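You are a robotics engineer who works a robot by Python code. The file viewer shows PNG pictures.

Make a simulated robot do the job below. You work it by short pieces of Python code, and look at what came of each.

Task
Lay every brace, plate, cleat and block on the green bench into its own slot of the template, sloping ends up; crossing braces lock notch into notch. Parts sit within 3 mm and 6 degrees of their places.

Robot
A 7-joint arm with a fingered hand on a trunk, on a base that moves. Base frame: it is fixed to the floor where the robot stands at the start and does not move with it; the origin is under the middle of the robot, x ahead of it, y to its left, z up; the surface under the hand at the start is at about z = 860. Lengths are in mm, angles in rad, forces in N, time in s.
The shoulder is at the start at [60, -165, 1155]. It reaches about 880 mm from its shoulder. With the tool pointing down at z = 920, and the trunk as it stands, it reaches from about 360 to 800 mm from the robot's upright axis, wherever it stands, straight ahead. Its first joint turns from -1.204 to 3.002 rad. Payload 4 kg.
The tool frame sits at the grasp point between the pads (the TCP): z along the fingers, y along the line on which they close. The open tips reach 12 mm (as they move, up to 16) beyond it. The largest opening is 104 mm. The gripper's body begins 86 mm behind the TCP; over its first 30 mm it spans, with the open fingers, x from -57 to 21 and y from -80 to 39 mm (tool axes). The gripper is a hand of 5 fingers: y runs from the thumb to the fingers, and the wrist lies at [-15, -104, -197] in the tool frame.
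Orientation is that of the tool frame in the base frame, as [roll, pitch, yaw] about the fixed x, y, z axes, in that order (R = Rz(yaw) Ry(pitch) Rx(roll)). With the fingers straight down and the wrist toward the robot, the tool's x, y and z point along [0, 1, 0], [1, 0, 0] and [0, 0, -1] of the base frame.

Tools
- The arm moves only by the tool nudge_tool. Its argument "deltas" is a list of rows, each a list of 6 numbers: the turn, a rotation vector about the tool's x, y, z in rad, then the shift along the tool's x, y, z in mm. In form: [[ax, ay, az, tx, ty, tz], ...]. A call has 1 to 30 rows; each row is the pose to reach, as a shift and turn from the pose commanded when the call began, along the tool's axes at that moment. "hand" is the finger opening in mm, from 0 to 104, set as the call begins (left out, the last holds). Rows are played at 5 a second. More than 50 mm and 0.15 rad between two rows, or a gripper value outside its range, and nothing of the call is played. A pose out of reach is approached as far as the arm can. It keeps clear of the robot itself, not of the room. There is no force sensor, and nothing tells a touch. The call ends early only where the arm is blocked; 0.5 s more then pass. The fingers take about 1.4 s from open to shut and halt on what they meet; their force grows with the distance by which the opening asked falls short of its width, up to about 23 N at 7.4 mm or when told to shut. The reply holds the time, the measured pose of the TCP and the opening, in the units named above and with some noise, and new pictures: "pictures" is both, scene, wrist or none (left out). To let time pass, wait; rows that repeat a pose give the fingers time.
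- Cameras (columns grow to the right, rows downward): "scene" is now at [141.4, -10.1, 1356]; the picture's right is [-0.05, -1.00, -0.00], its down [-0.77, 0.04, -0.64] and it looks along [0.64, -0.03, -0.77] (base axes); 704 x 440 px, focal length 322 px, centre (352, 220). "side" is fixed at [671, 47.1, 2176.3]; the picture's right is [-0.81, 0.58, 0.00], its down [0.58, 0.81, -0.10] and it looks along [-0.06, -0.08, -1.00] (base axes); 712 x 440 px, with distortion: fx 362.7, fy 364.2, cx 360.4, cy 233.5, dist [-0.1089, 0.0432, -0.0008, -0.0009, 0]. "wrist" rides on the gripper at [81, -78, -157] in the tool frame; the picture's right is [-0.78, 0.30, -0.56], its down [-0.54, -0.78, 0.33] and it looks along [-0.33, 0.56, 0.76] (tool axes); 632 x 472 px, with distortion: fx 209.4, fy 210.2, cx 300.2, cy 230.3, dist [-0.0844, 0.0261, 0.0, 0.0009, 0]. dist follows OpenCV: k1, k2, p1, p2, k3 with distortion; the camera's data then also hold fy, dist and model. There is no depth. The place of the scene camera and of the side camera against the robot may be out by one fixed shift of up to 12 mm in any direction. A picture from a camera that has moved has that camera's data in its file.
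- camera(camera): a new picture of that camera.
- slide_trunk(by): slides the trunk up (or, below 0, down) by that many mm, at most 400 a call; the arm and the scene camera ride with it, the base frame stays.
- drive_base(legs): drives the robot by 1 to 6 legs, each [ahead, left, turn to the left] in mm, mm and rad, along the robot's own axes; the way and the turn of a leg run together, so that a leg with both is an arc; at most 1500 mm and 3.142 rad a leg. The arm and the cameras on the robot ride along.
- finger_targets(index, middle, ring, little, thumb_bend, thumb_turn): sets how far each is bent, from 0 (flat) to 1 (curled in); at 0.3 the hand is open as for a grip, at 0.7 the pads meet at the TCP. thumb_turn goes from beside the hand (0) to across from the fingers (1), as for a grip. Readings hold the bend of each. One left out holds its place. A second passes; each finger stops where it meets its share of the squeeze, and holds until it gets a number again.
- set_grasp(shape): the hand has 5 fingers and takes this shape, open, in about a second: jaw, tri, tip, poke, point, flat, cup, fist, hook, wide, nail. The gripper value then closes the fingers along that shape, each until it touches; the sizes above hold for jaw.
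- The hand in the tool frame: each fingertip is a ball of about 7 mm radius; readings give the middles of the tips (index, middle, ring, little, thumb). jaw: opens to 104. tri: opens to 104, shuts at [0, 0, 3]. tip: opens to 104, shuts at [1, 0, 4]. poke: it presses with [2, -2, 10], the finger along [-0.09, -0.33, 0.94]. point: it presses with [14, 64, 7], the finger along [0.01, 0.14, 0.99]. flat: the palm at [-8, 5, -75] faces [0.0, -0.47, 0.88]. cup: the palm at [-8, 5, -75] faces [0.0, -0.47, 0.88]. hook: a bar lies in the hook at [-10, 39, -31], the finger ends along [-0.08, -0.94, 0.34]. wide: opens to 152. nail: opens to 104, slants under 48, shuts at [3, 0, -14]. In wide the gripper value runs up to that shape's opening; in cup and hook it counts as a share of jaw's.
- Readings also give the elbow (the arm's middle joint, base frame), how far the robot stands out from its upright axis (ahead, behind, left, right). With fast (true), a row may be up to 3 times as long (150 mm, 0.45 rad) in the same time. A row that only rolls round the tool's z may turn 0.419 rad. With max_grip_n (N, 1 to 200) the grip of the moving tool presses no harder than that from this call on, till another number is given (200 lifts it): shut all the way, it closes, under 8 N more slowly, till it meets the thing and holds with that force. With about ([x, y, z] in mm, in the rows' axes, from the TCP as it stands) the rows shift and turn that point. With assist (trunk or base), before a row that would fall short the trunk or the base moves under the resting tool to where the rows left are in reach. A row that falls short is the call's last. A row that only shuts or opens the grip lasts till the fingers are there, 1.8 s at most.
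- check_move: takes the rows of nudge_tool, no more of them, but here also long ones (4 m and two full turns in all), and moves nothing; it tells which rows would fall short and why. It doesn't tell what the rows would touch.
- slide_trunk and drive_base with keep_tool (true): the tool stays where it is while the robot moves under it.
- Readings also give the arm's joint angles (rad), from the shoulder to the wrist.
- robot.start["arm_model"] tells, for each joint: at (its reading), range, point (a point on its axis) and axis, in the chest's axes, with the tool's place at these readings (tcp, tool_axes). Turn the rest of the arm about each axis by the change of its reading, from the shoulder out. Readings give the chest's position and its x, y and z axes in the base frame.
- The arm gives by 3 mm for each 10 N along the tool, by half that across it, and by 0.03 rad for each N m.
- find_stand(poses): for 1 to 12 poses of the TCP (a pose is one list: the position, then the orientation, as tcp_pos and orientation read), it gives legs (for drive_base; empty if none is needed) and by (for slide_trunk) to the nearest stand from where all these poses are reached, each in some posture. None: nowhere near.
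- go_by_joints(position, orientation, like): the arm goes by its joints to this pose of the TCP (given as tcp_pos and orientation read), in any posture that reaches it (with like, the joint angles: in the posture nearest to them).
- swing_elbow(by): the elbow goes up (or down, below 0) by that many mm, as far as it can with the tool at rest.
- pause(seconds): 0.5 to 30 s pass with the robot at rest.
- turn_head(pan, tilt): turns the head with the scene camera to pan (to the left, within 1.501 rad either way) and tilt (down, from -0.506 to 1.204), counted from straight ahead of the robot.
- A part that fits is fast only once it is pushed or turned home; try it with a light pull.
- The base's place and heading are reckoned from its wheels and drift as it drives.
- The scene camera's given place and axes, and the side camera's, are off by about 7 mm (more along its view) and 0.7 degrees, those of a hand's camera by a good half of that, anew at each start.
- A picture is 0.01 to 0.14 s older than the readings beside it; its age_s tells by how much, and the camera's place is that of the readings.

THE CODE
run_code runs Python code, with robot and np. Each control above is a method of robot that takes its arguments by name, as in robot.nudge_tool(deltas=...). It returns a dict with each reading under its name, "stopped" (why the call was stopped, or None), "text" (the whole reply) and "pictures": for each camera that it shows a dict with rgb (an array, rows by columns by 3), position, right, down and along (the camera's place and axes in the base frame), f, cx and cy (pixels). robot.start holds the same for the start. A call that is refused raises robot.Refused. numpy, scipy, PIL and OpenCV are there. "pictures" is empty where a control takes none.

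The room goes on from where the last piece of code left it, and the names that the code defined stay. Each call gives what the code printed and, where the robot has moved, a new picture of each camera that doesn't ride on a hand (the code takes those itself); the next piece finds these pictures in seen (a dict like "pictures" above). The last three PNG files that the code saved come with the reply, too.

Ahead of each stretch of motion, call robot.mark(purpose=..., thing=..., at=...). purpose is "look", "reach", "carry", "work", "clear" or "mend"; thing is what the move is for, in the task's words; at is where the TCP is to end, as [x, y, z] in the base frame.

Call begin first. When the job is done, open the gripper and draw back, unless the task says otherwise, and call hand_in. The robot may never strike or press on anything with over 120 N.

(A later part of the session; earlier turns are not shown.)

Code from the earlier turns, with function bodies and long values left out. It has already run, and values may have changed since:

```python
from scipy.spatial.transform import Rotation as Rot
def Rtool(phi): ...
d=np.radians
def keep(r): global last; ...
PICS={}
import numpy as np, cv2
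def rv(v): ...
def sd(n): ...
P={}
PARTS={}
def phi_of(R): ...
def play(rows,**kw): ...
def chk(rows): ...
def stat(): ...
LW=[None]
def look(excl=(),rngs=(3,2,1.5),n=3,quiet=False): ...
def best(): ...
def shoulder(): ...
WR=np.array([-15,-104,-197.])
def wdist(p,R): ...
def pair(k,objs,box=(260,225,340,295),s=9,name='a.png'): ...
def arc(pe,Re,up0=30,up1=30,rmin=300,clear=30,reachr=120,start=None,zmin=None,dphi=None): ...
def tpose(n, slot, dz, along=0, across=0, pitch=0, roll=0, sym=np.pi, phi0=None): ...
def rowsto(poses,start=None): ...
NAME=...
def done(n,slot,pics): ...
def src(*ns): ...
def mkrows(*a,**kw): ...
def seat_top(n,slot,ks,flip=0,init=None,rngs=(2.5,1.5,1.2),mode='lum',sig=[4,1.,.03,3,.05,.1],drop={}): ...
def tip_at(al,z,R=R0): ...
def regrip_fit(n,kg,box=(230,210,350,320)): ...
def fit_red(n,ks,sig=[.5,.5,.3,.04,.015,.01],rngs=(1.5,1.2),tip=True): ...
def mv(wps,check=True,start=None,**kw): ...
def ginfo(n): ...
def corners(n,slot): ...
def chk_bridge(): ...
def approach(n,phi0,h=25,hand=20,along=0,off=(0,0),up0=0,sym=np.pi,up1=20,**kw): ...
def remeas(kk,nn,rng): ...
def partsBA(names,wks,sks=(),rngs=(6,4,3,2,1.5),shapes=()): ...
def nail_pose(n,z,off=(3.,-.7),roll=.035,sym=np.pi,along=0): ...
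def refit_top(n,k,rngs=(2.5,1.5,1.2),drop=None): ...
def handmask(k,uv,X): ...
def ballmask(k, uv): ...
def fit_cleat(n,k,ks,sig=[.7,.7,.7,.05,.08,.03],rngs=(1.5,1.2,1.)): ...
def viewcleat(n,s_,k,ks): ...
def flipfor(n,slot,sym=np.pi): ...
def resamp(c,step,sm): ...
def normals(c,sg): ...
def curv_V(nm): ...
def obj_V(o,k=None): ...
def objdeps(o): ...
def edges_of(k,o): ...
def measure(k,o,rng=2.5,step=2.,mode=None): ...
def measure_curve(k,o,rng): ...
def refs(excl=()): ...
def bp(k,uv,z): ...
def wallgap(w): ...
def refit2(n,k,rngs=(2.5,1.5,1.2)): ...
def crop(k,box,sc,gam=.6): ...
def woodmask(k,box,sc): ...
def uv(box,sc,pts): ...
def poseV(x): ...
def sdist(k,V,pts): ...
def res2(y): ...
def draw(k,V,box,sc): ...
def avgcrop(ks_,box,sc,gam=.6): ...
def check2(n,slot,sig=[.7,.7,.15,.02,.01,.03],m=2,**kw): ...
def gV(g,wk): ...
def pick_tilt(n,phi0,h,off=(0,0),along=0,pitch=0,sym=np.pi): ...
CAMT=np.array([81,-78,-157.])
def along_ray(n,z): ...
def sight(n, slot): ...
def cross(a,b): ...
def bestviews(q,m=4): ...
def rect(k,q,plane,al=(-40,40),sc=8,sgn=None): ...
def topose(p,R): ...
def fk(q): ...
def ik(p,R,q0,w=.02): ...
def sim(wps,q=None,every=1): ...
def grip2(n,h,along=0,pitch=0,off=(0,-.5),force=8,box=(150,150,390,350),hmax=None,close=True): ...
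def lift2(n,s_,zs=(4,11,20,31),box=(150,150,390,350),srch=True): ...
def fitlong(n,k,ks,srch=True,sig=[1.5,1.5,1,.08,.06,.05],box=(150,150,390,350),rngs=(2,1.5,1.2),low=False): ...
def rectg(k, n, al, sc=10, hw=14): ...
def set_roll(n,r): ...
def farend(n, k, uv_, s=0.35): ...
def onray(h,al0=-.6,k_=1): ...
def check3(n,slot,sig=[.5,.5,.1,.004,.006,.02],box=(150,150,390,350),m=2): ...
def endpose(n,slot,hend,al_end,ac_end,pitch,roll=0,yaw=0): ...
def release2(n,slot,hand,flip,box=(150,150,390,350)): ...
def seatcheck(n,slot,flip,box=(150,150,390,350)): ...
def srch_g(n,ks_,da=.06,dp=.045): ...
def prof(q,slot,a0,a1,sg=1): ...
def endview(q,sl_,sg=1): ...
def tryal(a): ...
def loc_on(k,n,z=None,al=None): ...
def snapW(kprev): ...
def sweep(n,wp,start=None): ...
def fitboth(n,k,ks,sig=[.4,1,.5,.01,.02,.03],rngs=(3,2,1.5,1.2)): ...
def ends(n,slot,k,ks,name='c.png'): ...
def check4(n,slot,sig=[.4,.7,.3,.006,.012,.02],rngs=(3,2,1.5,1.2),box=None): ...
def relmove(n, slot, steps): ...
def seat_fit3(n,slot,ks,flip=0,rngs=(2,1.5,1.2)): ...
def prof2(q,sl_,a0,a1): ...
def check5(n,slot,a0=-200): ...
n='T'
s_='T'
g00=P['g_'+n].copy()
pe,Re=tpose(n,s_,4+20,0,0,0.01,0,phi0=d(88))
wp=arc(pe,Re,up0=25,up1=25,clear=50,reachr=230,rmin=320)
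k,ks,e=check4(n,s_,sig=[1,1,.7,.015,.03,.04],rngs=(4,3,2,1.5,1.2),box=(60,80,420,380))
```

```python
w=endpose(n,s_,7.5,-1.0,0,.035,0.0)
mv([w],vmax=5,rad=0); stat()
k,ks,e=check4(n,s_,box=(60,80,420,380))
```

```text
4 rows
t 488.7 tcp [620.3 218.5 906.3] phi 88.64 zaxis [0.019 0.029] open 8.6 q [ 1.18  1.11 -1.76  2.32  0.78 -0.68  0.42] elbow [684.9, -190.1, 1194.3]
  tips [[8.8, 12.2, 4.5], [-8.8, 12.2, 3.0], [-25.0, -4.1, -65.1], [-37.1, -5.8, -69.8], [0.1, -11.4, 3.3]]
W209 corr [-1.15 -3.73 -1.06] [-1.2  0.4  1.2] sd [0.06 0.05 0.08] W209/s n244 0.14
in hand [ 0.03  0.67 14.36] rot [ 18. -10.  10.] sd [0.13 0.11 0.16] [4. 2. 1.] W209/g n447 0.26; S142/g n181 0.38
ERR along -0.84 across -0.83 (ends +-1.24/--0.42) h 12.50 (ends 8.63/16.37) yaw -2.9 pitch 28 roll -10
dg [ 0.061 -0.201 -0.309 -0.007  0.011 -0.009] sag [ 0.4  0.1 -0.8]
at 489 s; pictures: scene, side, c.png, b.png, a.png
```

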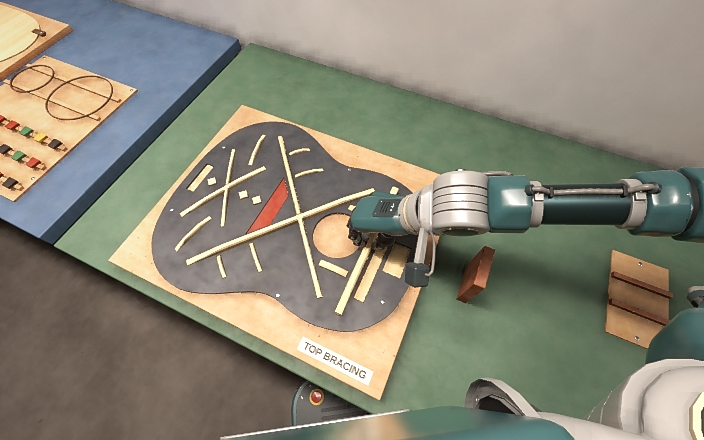

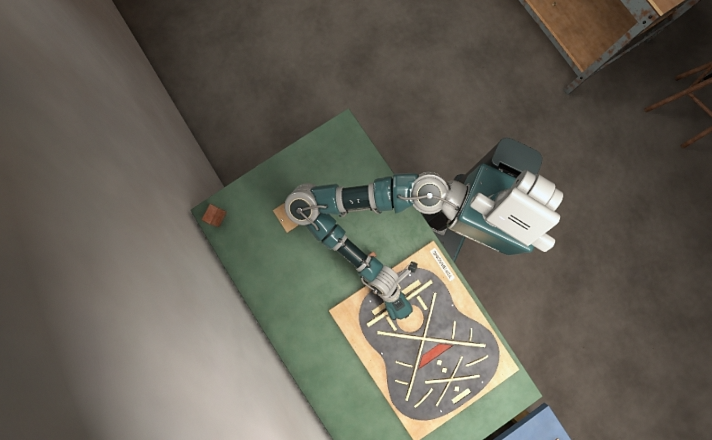

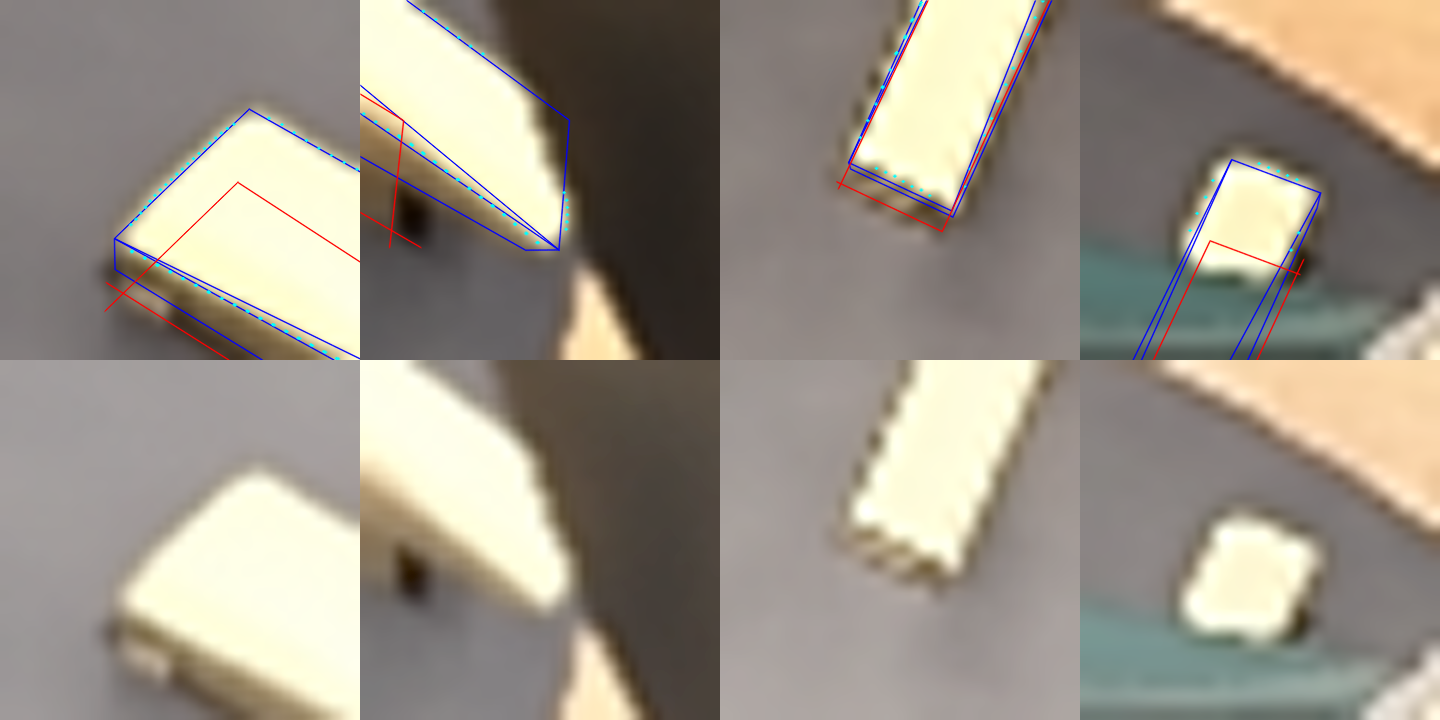

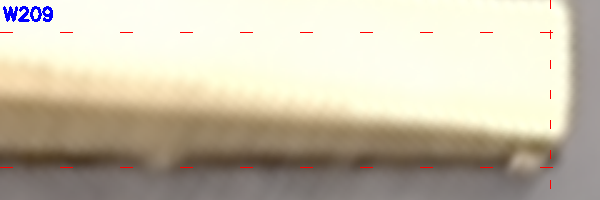

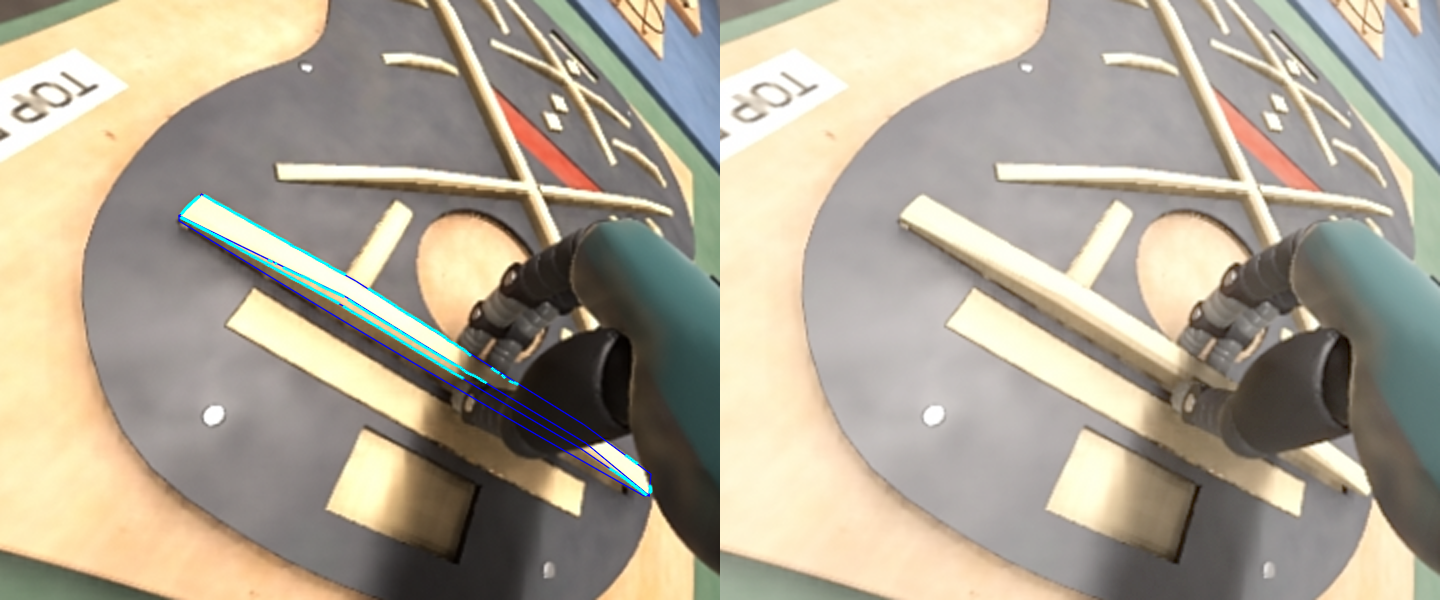

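```python
w=[endpose(n,s_,h,-.8,a,.035,.02) for h,a in((6.8,-.4),(5,-.1),(3.6,.3),(2.3,.6),(1.2,.6))]
play(rowsto(w)); stat()
k,ks,e=check5(n,s_,-140)
```

```text
t 490.5 tcp [619.4 219.5 900.1] phi 88.61 zaxis [ 0.021 -0.003] open 8.8 q [ 1.2   1.08 -1.78  2.3   0.77 -0.71  0.44] elbow [689.9, -184.8, 1193.8]
  tips [[8.8, 12.2, 4.5], [-8.8, 12.2, 3.0], [-25.0, -4.1, -65.1], [-37.1, -5.8, -69.8], [-0.5, -12.0, 3.1]]
W210 corr [-2.73 -4.04 -1.4 ] [-2.7  0.2  0.8] sd [0.05 0.04 0.08] W210/s n270 0.13
in hand [ 0.13  0.69 14.34] rot [15. -9. 10.] sd [0.12 0.1  0.15] [4. 2. 1.] W210/g n443 0.20; S143/g n247 0.36
ERR along -0.70 across 0.34 (ends +-0.22/-0.90) h 6.20 (ends 2.21/10.19) yaw -4.1 pitch 29 roll 18
dg [ 0.093  0.016 -0.013 -0.003  0.001 -0.   ] sag [-0.4 -0.9 -0.8]
at 491 s; pictures: scene, side, c.png, a.png
```

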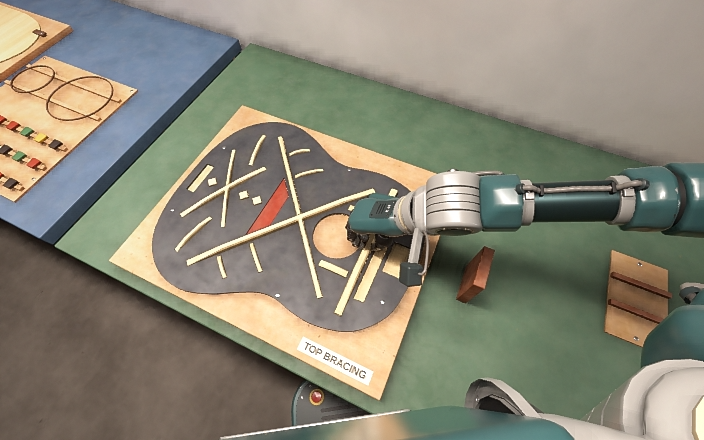

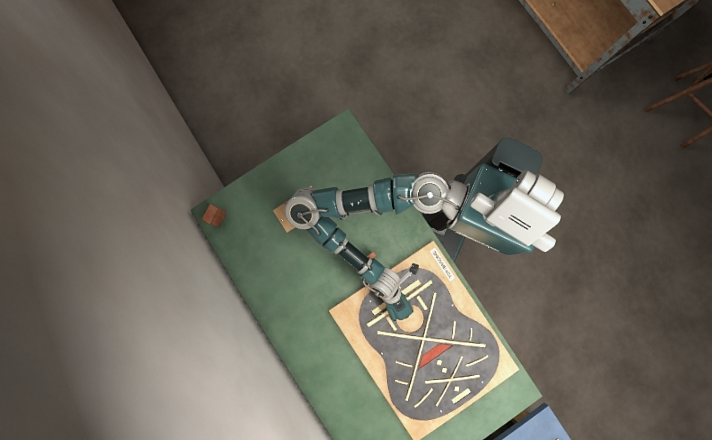

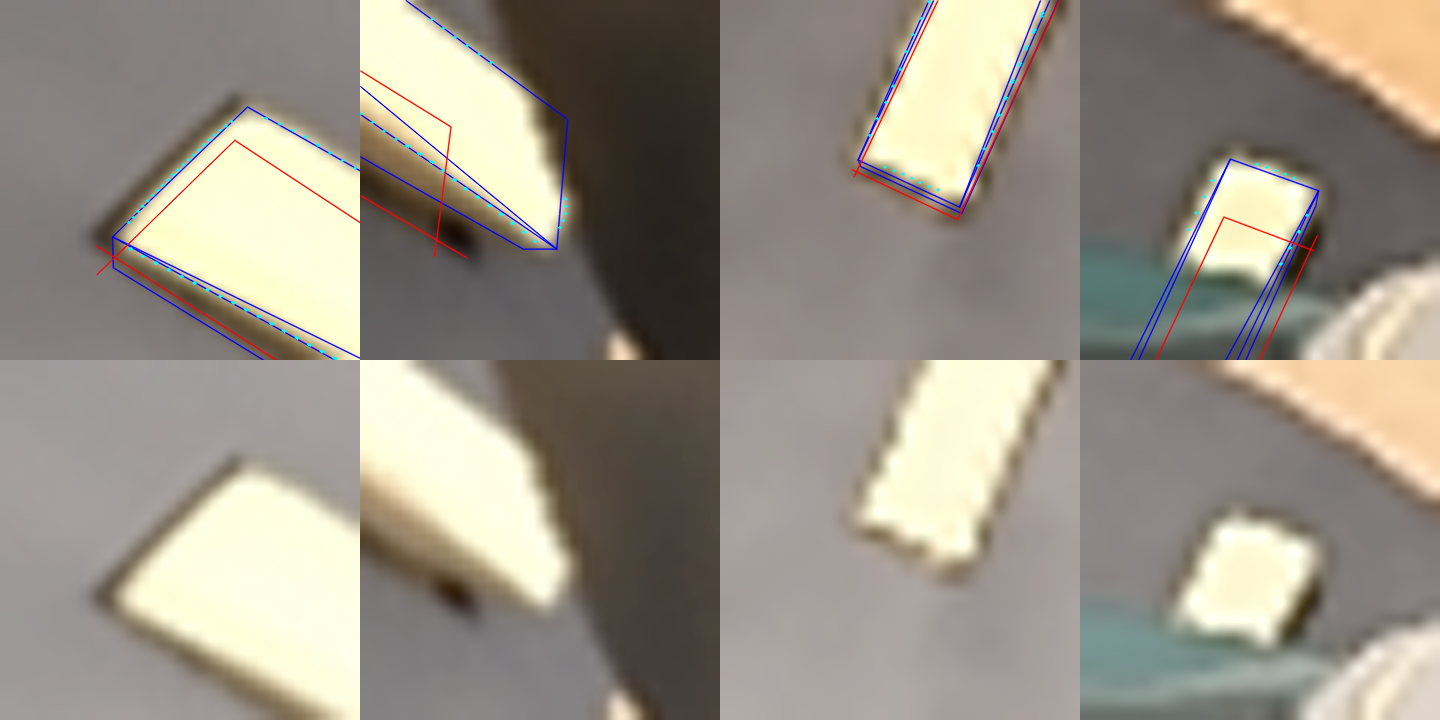

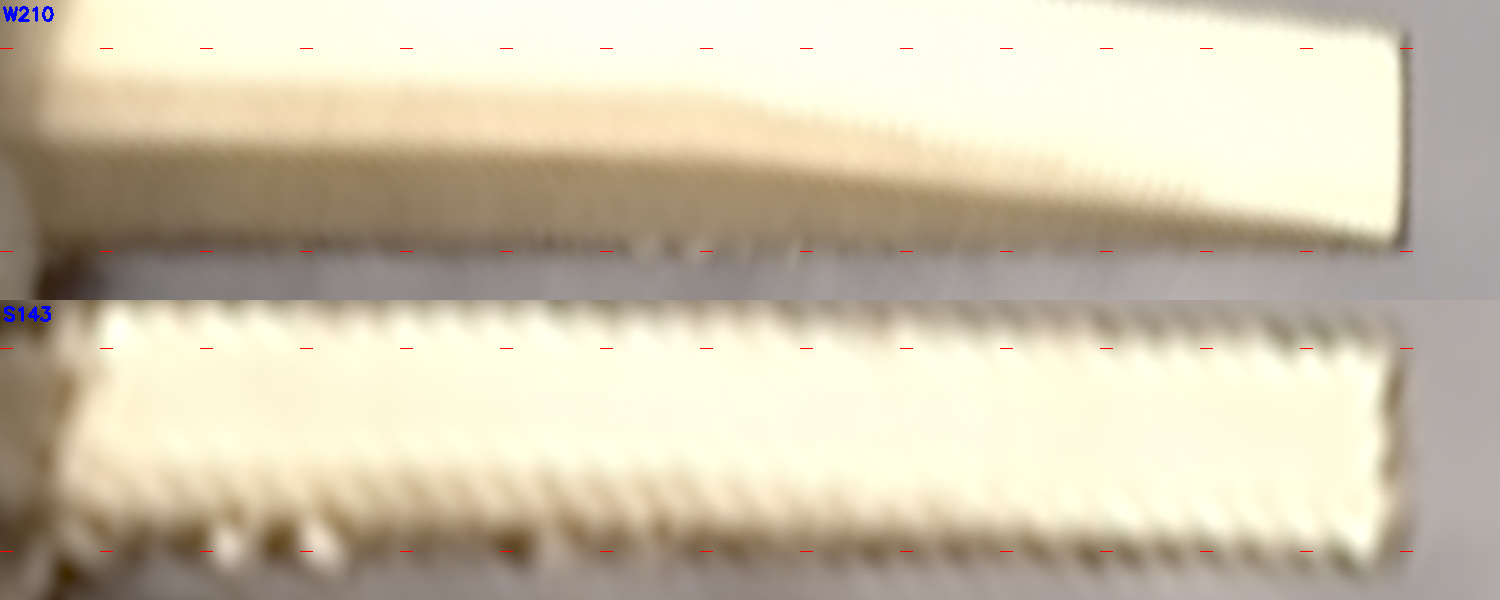

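```python
play(relmove(n,s_,[(.8,-.2,-.7,.002,0,-.005),(1.5,-.45,-1.4,.004,-.002,-.01),(1.6,-.5,-2.2,.004,-.006,-.015)])); stat()
k,ks,e=check5(n,s_,-140)
```

```text
t 491.8 tcp [617.6 219.7 899. ] phi 88.27 zaxis [0.016 0.008] open 8.8 q [ 1.18  1.08 -1.78  2.3   0.75 -0.7   0.46] elbow [686.0, -184.4, 1192.8]
  tips [[8.8, 12.2, 4.5], [-8.8, 12.2, 3.0], [-25.0, -4.1, -65.1], [-37.1, -5.8, -69.8], [-0.5, -12.0, 3.1]]
W211 corr [-3.07 -3.97 -0.76] [-0.8  0.9  0.8] sd [0.06 0.04 0.08] W211/s n256 0.14
in hand [-0.16  0.8  14.37] rot [ 10. -10.   4.] sd [0.14 0.12 0.2 ] [4. 3. 1.] W211/g n441 0.22; S144/g n177 0.37
ERR along 0.70 across 0.18 (ends +-0.08/-0.43) h 5.12 (ends 1.65/8.60) yaw -1.8 pitch 25 roll 5
dg [-0.286  0.113  0.027 -0.005 -0.001 -0.006] sag [-0.6  0.   0.6]
at 492 s; pictures: scene, side, c.png, a.png
```

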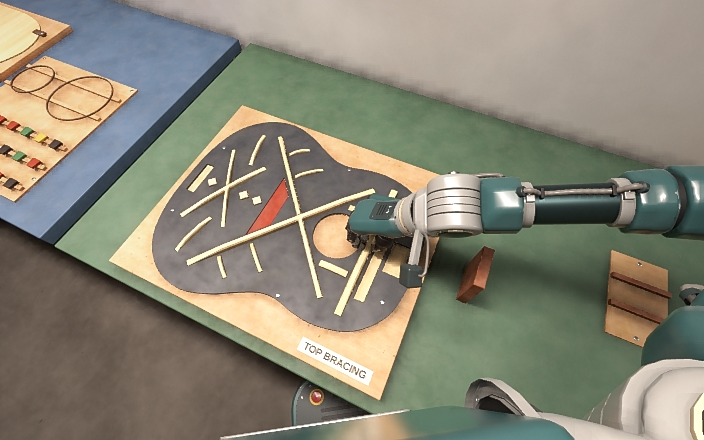

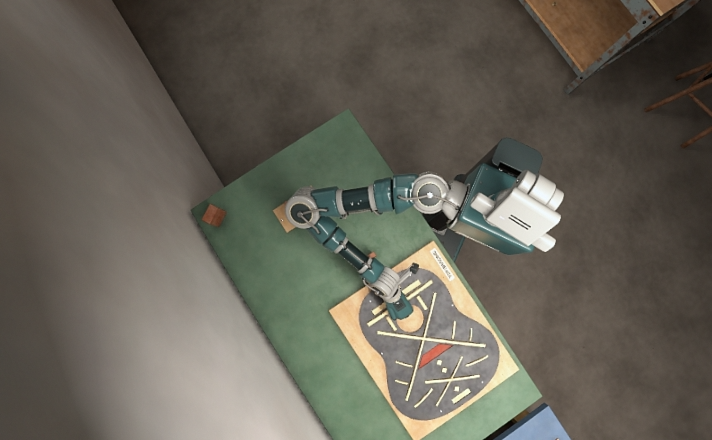

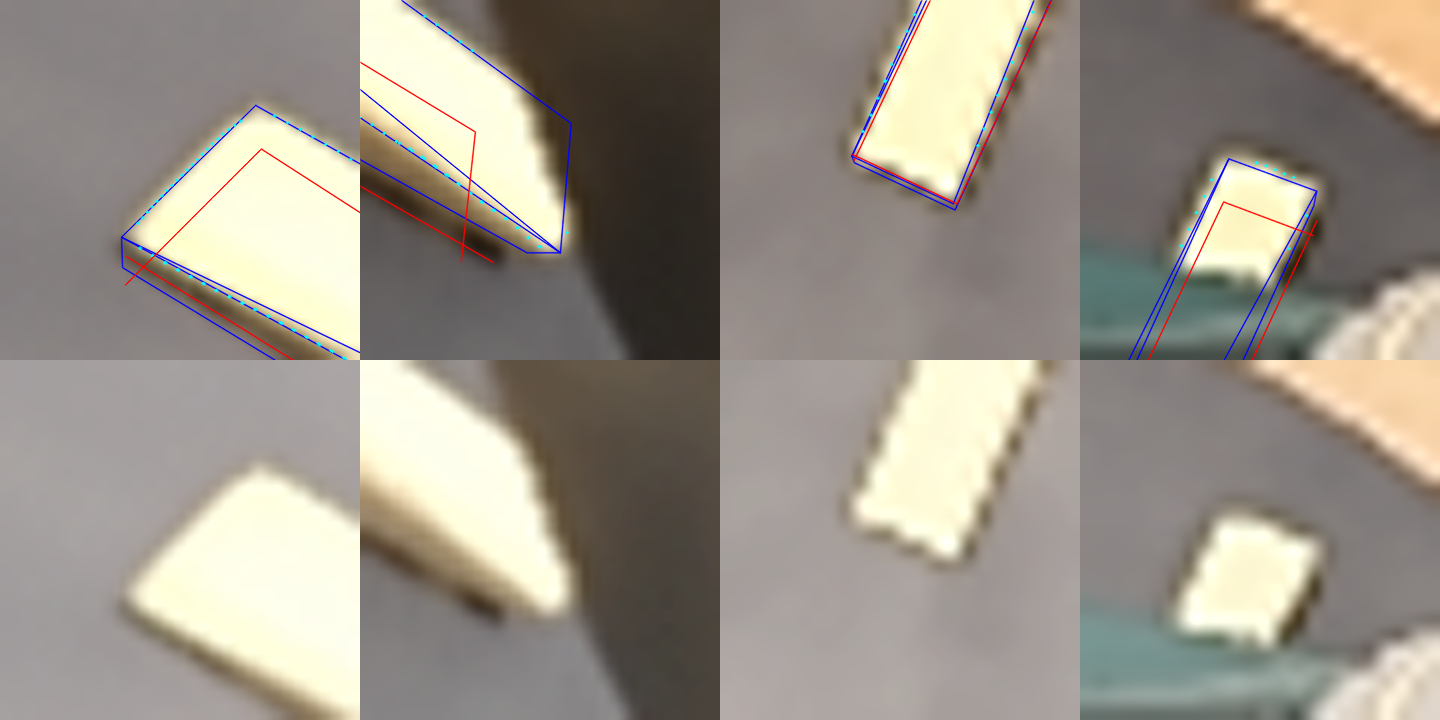

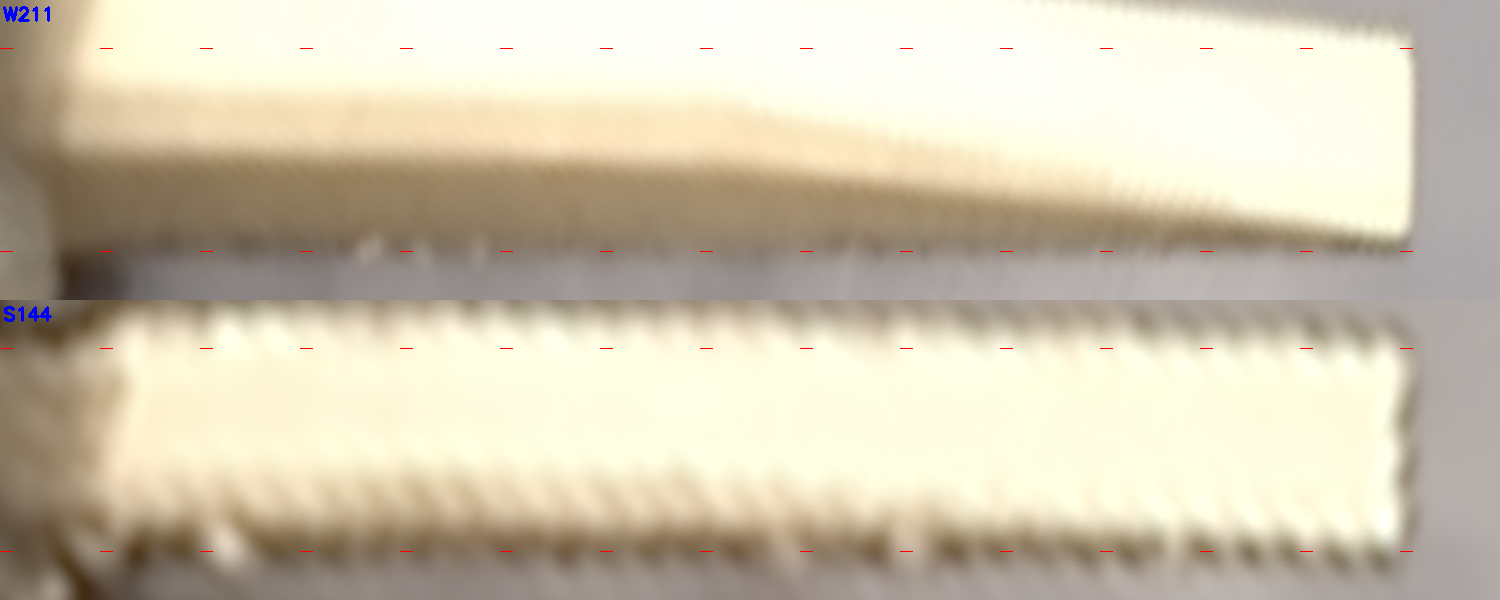

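```python
play(relmove(n,s_,[(0,-.1,-.7,0,-.002,0),(0,-.2,-1.4,.001,-.006,0)])); stat()
k,ks=release2(n,s_,18,0,box=(60,80,420,380)); seat_fit3(n,s_,[k,ks])
```

```text
t 492.9 tcp [617.6 219.9 899. ] phi 88.27 zaxis [0.011 0.013] open 8.8 q [ 1.18  1.08 -1.78  2.3   0.76 -0.68  0.45] elbow [686.1, -185.3, 1190.5]
  tips [[8.8, 12.2, 4.5], [-8.8, 12.2, 3.0], [-25.0, -4.1, -65.1], [-37.1, -5.8, -69.8], [-0.5, -12.0, 3.1]]
t 494.2 tcp [618.5 219.2 899.2] phi 88.28 zaxis [0.012 0.015] open 17.2 q [ 1.18  1.08 -1.78  2.3   0.76 -0.68  0.45] elbow [686.1, -185.3, 1190.5]
  tips [[9.2, 15.2, 4.8], [-9.1, 15.1, 3.4], [-25.0, -4.1, -65.1], [-37.1, -5.8, -69.8], [0.6, -14.2, 1.4]]
W212 corr [-2.4  -3.36  0.01] [-1.   0.4  1.4] sd [0.05 0.04 0.08] W212/s n279 0.13
SEAT T along 0.84 across -0.11 dz 1.21 (ends 0.36 2.06) yaw -3 roll 4 sd dz 0.18 end 0.29 W212/p n464 0.17; S145/p n174 0.39
SEAT3 T dz 1.52 (ends 1.32 1.72) W212/p n466 0.22; S145/p n186 0.41
at 495 s; pictures: scene, side, a.png, c.png
```

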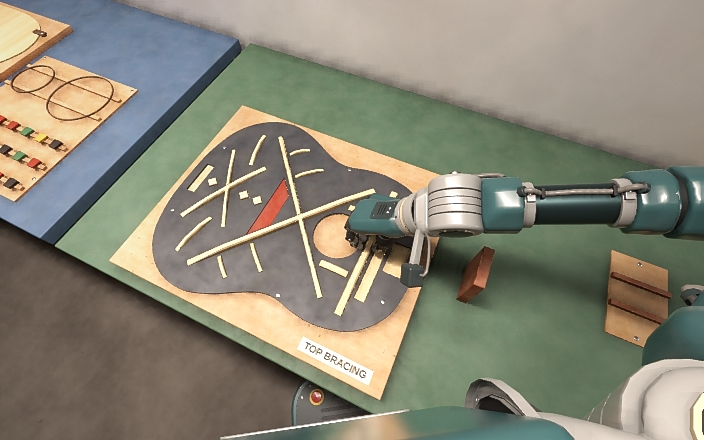

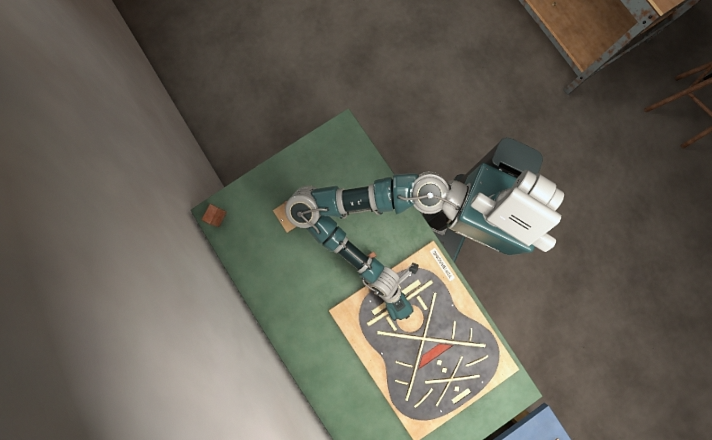

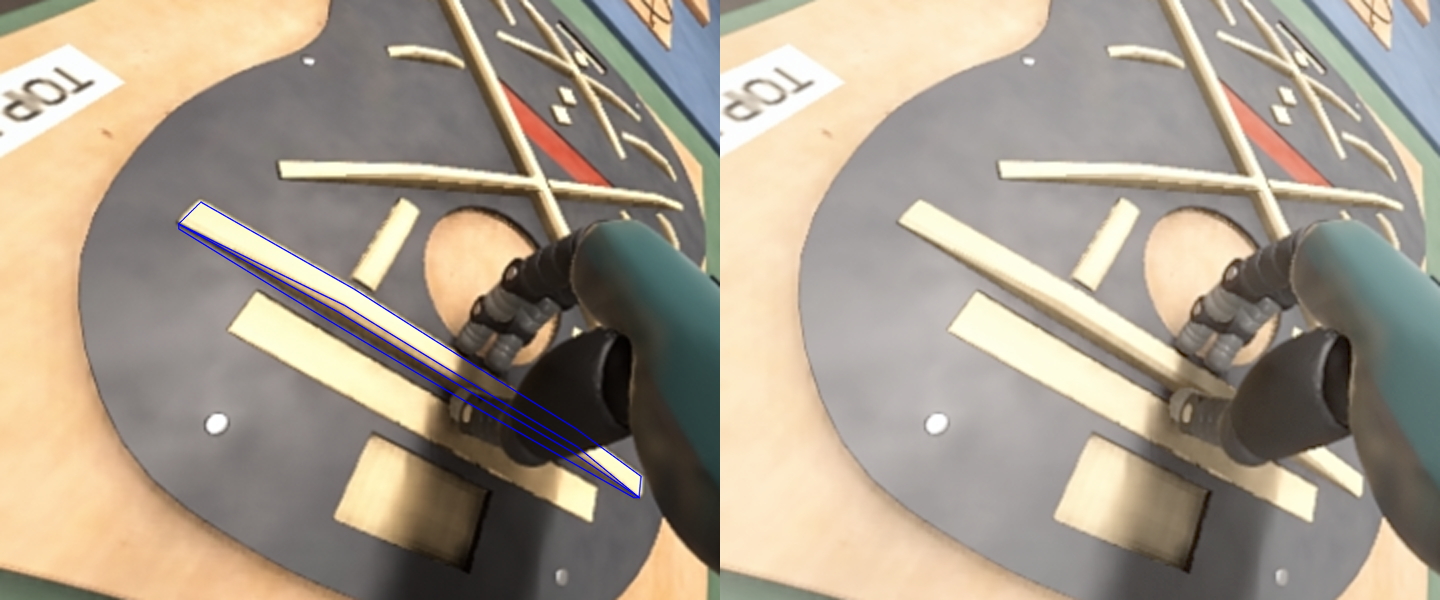

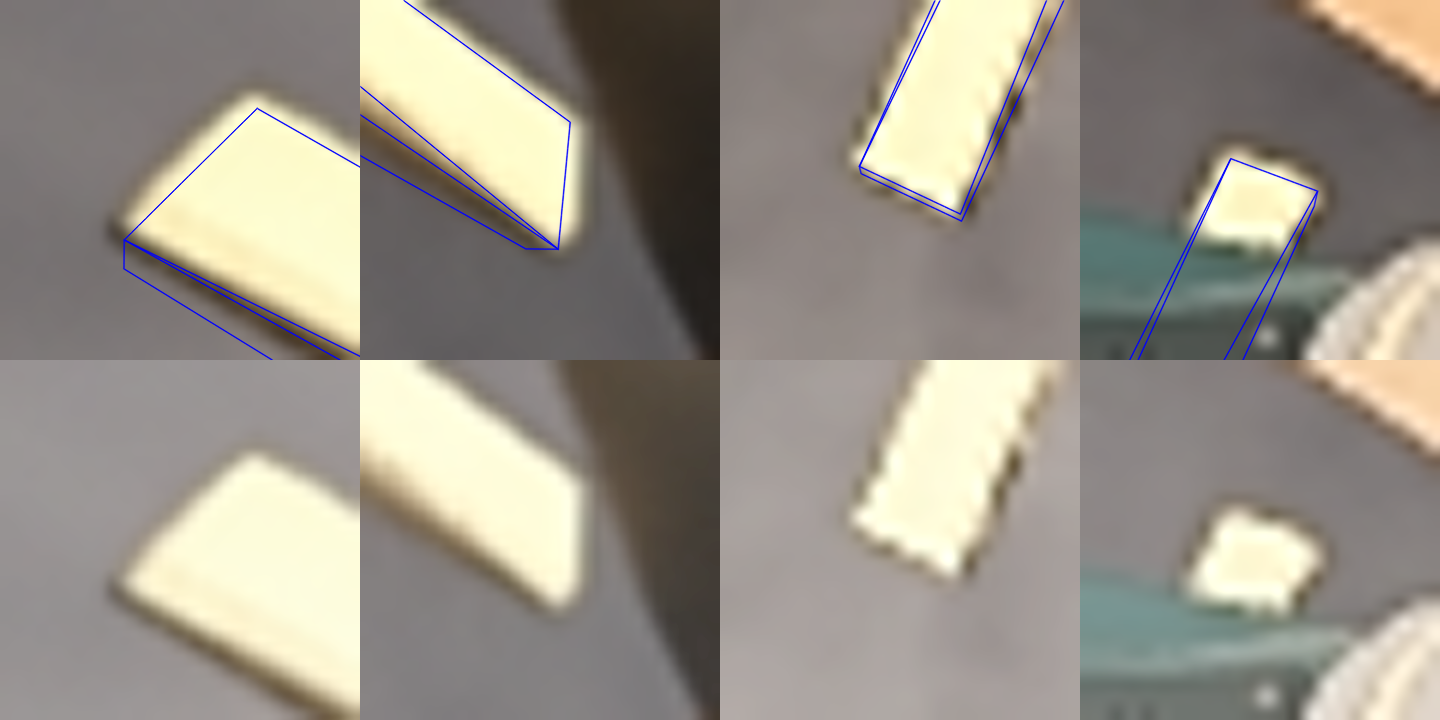

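```python
done(n,s_,[k,ks])
for q in ('neck','tail'): print(q,P['o_'+q],P['h_'+PARTS[q][1]],P['s_'+q],PARTS[q], sd('h_'+q) if False else '')
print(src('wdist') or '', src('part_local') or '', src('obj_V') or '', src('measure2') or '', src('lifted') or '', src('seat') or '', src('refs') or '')
n='neck'; s_='neck'; H=P['h_neck'][2]
for lean in (0,-.15,-.25,-.35):
    pe,Re=pick_tilt(n,d(-62),H-22,pitch=lean); print(lean,pe.round(),Re[:,2].round(2),'wall',wallgap([(pe,Re),(pe+[0,0,50],Re)]),'cam',(pe+Re@CAMT).round(),'wrist',(pe+Re@WR).round(),np.linalg.norm(pe+Re@WR-shoulder()).round())
```

```text
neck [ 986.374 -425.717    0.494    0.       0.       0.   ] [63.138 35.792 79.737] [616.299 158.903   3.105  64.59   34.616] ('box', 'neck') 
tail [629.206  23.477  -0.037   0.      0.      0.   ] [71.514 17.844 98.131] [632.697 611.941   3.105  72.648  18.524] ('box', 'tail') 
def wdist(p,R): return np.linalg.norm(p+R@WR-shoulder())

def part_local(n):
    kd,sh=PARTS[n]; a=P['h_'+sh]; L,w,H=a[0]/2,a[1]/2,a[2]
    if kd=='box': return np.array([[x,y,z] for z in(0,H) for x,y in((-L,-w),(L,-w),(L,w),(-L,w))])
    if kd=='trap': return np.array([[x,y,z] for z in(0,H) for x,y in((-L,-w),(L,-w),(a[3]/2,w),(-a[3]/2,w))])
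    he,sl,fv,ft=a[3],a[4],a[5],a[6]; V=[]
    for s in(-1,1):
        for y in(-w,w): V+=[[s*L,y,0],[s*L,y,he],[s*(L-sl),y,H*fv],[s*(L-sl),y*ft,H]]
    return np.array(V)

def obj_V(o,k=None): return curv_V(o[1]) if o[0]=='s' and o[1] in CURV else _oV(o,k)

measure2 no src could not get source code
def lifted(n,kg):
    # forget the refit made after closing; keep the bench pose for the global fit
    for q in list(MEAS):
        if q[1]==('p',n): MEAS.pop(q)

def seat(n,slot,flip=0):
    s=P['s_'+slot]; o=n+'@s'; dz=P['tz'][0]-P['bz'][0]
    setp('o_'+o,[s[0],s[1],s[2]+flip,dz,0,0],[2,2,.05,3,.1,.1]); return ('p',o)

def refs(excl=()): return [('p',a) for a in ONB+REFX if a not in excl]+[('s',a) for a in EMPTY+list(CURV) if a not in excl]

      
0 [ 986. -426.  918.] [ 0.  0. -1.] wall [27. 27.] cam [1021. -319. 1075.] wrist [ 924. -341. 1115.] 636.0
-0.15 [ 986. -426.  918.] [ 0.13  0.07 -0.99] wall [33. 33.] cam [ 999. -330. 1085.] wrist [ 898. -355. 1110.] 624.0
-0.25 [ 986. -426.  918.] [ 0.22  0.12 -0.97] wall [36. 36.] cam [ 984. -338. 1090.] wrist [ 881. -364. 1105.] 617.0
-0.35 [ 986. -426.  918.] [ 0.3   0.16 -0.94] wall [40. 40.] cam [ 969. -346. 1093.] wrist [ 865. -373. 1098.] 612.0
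at 495 s; pictures: none, as the robot has not moved
```

```python
P['h_neck'][:2]=[64.0,34.0]; P['h_tail'][:2]=[72.0,17.9]
LEAN=-.25
pe,Re=pick_tilt(n,d(-62),H+22,pitch=LEAN); print(pe,np.degrees(phi_of(Re)))
def blend_lean(wp,Re,t0=2):
    # add the final lean step by step to the level poses of an arc
    Rl=Rtool(phi_of(Re)); dl=Rot.from_matrix(Rl.T@Re).as_rotvec(); out=[]; N=len(wp)-1
    for i,(p,R) in enumerate(wp):
        if np.allclose(R,Re): out.append((p,R)); continue
        t=np.clip((i-t0)/(N-1-t0),0,1); out.append((p,R@rv(dl*t)))
    return out
wp=blend_lean(arc(pe,Re,up0=28,up1=25,clear=45,reachr=130,rmin=320,dphi=d(-150)),Re)
q=sim(wp); print(wallgap(wp))
pg=pick_tilt(n,d(-62),H-22,pitch=LEAN); q=sim([pg],q)
for ph in (88,-92):
    R=Rtool(d(ph)); R=rv(-R[:,1]*LEAN)@R; p=np.array([616,159,879.6+H-22]); print(ph,wdist(p,R))
    qq=q
    sim([(pg[0]+(p-pg[0])*t+[60*np.sin(np.pi*t),0,80*np.sin(np.pi*t)],rv(np.array([0,0,d(ph+62)*t]))@pg[1]) for t in np.linspace(0,1,9)],qq,every=2)
```

```text
[ 986.374 -425.717  961.824] -61.715442293085715
[617. 217. 927.] 88 [ 1.25  1.13 -1.77  2.34  0.86 -0.71  0.41] err 0.000 elbow [ 682. -194. 1208.] wrist [ 629.  144. 1080.]
[691. 199. 970.] 76 [ 1.37  1.23 -1.7   2.27  1.07 -0.76  0.39] err 0.001 elbow [ 668. -220. 1234.] wrist [ 688.  126. 1123.]
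[744. 163. 974.] 63 [ 1.38  1.32 -1.68  2.21  1.07 -0.77  0.47] err 0.000 elbow [ 649. -244. 1242.] wrist [ 726.   93. 1128.]
[772. 117. 979.] 51 [ 1.37  1.45 -1.67  2.2   1.05 -0.77  0.59] err 0.000 elbow [ 620. -272. 1249.] wrist [ 741.   49. 1132.]
[812.  68. 981.] 38 [ 1.38  1.53 -1.66  2.13  1.06 -0.76  0.67] err 0.000 elbow [ 598. -289. 1255.] wrist [ 770.    6. 1133.]
[853.  14. 983.] 26 [ 1.38  1.59 -1.66  2.02  1.09 -0.75  0.74] err 0.000 elbow [ 579. -301. 1259.] wrist [ 800.  -41. 1135.]
[888. -46. 985.] 13 [ 1.39  1.65 -1.66  1.91  1.11 -0.74  0.81] err 0.000 elbow [ 564. -310. 1263.] wrist [ 826.  -91. 1136.]
[ 916. -110.  987.] 1 [ 1.39  1.69 -1.66  1.8   1.12 -0.74  0.88] err 0.000 elbow [ 552. -317. 1265.] wrist [ 845. -145. 1137.]
[ 937. -177.  989.] -12 [ 1.39  1.72 -1.67  1.67  1.14 -0.75  0.96] err 0.000 elbow [ 542. -322. 1267.] wrist [ 860. -199. 1138.]
[ 950. -246.  990.] -24 [ 1.4   1.74 -1.68  1.54  1.15 -0.75  1.05] err 0.000 elbow [ 536. -324. 1268.] wrist [ 868. -254. 1138.]
[ 956. -315.  989.] -37 [ 1.39  1.75 -1.69  1.4   1.16 -0.75  1.14] err 0.000 elbow [ 533. -326. 1268.] wrist [ 871. -308. 1137.]
[ 953. -383.  988.] -49 [ 1.39  1.75 -1.72  1.26  1.18 -0.76  1.24] err 0.000 elbow [ 534. -325. 1268.] wrist [ 870. -361. 1134.]
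[ 986. -426.  987.] -62 [ 1.38  1.6  -1.73  0.97  1.22 -0.78  1.32] err 0.000 elbow [ 578. -302. 1258.] wrist [ 906. -388. 1132.]
[ 986. -426.  962.] -62 [ 1.33  1.57 -1.78  0.94  1.26 -0.71  1.35] err 0.000 elbow [ 586. -297. 1255.] wrist [ 906. -388. 1107.]
[408. 323. 261. 227. 184. 146. 116.  97.  75.  60.  55.  62.  36.  36.]
[ 986. -426.  918.] -62 [ 1.23  1.5  -1.85  0.86  1.35 -0.59  1.4 ] err 0.000 elbow [ 603. -285. 1243.] wrist [ 906. -388. 1063.]
88 315.352327682742
[ 986. -426.  918.] -62 [ 1.23  1.5  -1.85  0.86  1.35 -0.59  1.4 ] err 0.000 elbow [ 603. -285. 1243.] wrist [ 906. -388. 1063.]
[ 936. -280.  979.] -24 [ 1.3   1.81 -1.68  1.5   1.32 -0.58  0.93] err 0.001 elbow [ 516. -332. 1277.] wrist [ 850. -298. 1124.]
[ 861. -133. 1008.] 13 [ 1.38  1.89 -1.65  1.84  1.65 -0.63  0.27] err 0.001 elbow [ 489. -340. 1278.] wrist [ 804. -201. 1152.]
[751.  13. 989.] 51 [ 1.39  1.78 -1.71  2.12  1.78 -0.65 -0.14] err 0.000 elbow [ 522. -330. 1270.] wrist [ 747.  -76. 1134.]
[616. 159. 937.] 88 [ 1.3   1.33 -1.8   2.27  1.56 -0.62 -0.16] err 0.000 elbow [ 644. -247. 1233.] wrist [ 666.   86. 1082.]
-92 347.25037302344015
[ 986. -426.  918.] -62 [ 1.23  1.5  -1.85  0.86  1.35 -0.59  1.4 ] err 0.000 elbow [ 603. -285. 1243.] wrist [ 906. -388. 1063.]
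[ 936. -280.  979.] -69 [ 1.35  1.68 -1.67  1.59  0.86 -1.18  1.99] err 0.001 elbow [ 556. -315. 1265.] wrist [ 862. -232. 1124.]
[ 861. -133. 1008.] -77 [ 1.39  1.57 -1.61  2.03  0.86 -1.68  2.44] err 0.000 elbow [ 586. -297. 1259.] wrist [ 794.  -76. 1152.]
[751.  13. 989.] -84 [ 1.27  1.24 -1.53  2.28  1.06 -2.01  3.  ] err 0.103 elbow [ 664. -223. 1226.] wrist [ 697.   65. 1140.]
[616. 159. 937.] -92 [ 0.47  0.87 -0.88  2.44  0.79 -2.01  3.  ] err 0.660 elbow [ 626. -170. 1063.] wrist [ 593.  131. 1091.]
at 495 s; pictures: none, as the robot has not moved
```

```python
pe,Re=pick_tilt(n,d(-62),H+26,pitch=LEAN)
wp=blend_lean(arc(pe,Re,up0=28,up1=20,clear=48,reachr=150,rmin=320,dphi=d(-150)),Re)
print(np.array([w[0] for w in wp]).round())
robot.mark(purpose='reach',thing=NAME[n],at=list(pe-[0,0,48]))
mv(wp,hand=58); stat(); keep(robot.pause(seconds=.5))
try: k=look(excl=[n])
except Exception as e_: print('look failed',repr(e_)); k=LW[0]; P['p_'+k][:]=P['p_W193']
pair(k,[('p',n)],(100,80,460,380),2)
```

```text
[[ 617.  217.  927.]
 [ 691.  199.  985.]
 [ 744.  163.  989.]
 [ 772.  117.  994.]
 [ 812.   68.  993.]
 [ 853.   14.  993.]
 [ 888.  -46.  992.]
 [ 916. -110.  991.]
 [ 937. -177.  990.]
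 [ 950. -246.  989.]
 [ 956. -315.  989.]
 [ 953. -383.  988.]
 [ 986. -426.  986.]
 [ 986. -426.  966.]]
30 rows
t 501.7 tcp [ 987.3 -421.5  965.6] phi -61.55 zaxis [0.218 0.115] open 57.1 q [ 1.15  1.61 -1.54  1.02  1.2  -0.76  1.39] elbow [578.3, -304.7, 1256.9]
  tips [[8.5, 36.2, 3.7], [-8.3, 36.3, 3.5], [-25.6, -7.1, -55.1], [-35.8, -8.3, -61.4], [0.0, -37.4, 3.6]]
look failed KeyError('p_W213')
at 502 s; pictures: scene, side, a.png
```

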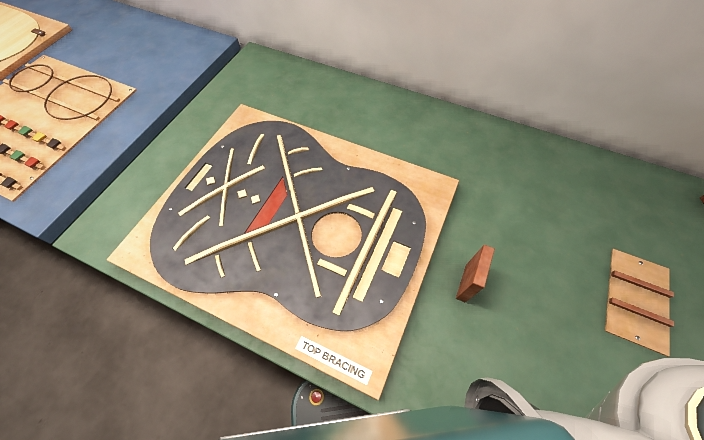

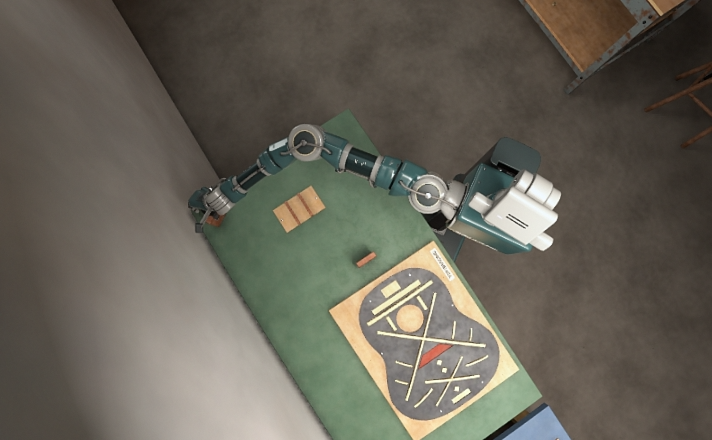

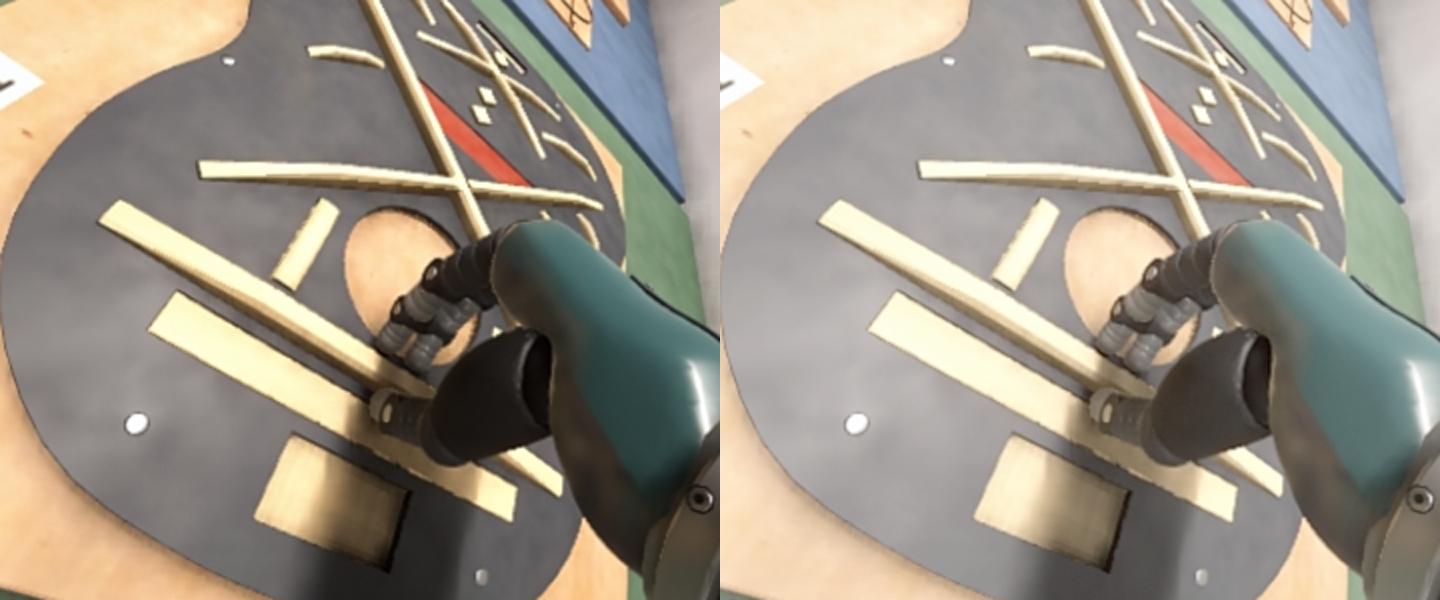

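```python
P['p_W212'][:]=[-2.4,-3.36,0.01,-1e-3,.4e-3,1.4e-3]
k='W213'; print('p_'+k in P, k in PICS, P['p_W193'])
LW[0]=k; P['p_'+k][:]=P['p_W193']
pair(k,[('p',n)],(160,140,400,380),3)
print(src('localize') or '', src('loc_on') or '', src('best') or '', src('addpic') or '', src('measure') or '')
```

```text
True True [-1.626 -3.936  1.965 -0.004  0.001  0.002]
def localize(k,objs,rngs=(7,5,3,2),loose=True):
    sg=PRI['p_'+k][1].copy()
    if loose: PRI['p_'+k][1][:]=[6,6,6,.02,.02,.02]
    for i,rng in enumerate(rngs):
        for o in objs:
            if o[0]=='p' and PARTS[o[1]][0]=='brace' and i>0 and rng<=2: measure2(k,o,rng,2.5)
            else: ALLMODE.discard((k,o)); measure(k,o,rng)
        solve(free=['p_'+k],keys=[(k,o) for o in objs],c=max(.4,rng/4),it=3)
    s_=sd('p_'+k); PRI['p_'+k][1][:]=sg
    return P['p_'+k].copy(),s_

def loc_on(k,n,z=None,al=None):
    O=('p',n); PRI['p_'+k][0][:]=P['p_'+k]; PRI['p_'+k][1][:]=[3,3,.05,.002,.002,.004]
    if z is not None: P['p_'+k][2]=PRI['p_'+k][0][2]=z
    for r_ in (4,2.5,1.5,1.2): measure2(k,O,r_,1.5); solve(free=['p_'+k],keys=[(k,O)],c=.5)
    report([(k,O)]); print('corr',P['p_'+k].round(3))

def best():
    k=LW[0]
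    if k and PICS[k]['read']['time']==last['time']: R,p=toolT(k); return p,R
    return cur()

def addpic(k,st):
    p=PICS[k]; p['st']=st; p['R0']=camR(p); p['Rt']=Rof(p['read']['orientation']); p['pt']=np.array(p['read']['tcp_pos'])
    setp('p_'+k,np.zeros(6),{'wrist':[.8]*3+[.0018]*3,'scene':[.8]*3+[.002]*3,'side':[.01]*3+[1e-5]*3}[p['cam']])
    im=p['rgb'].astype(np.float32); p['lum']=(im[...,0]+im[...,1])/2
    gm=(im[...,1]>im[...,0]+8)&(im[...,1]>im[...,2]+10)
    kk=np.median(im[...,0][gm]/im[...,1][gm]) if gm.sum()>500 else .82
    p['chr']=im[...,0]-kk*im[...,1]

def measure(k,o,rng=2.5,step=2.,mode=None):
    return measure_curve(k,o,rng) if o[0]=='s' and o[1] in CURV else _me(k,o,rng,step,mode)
at 502 s; pictures: a.png
```

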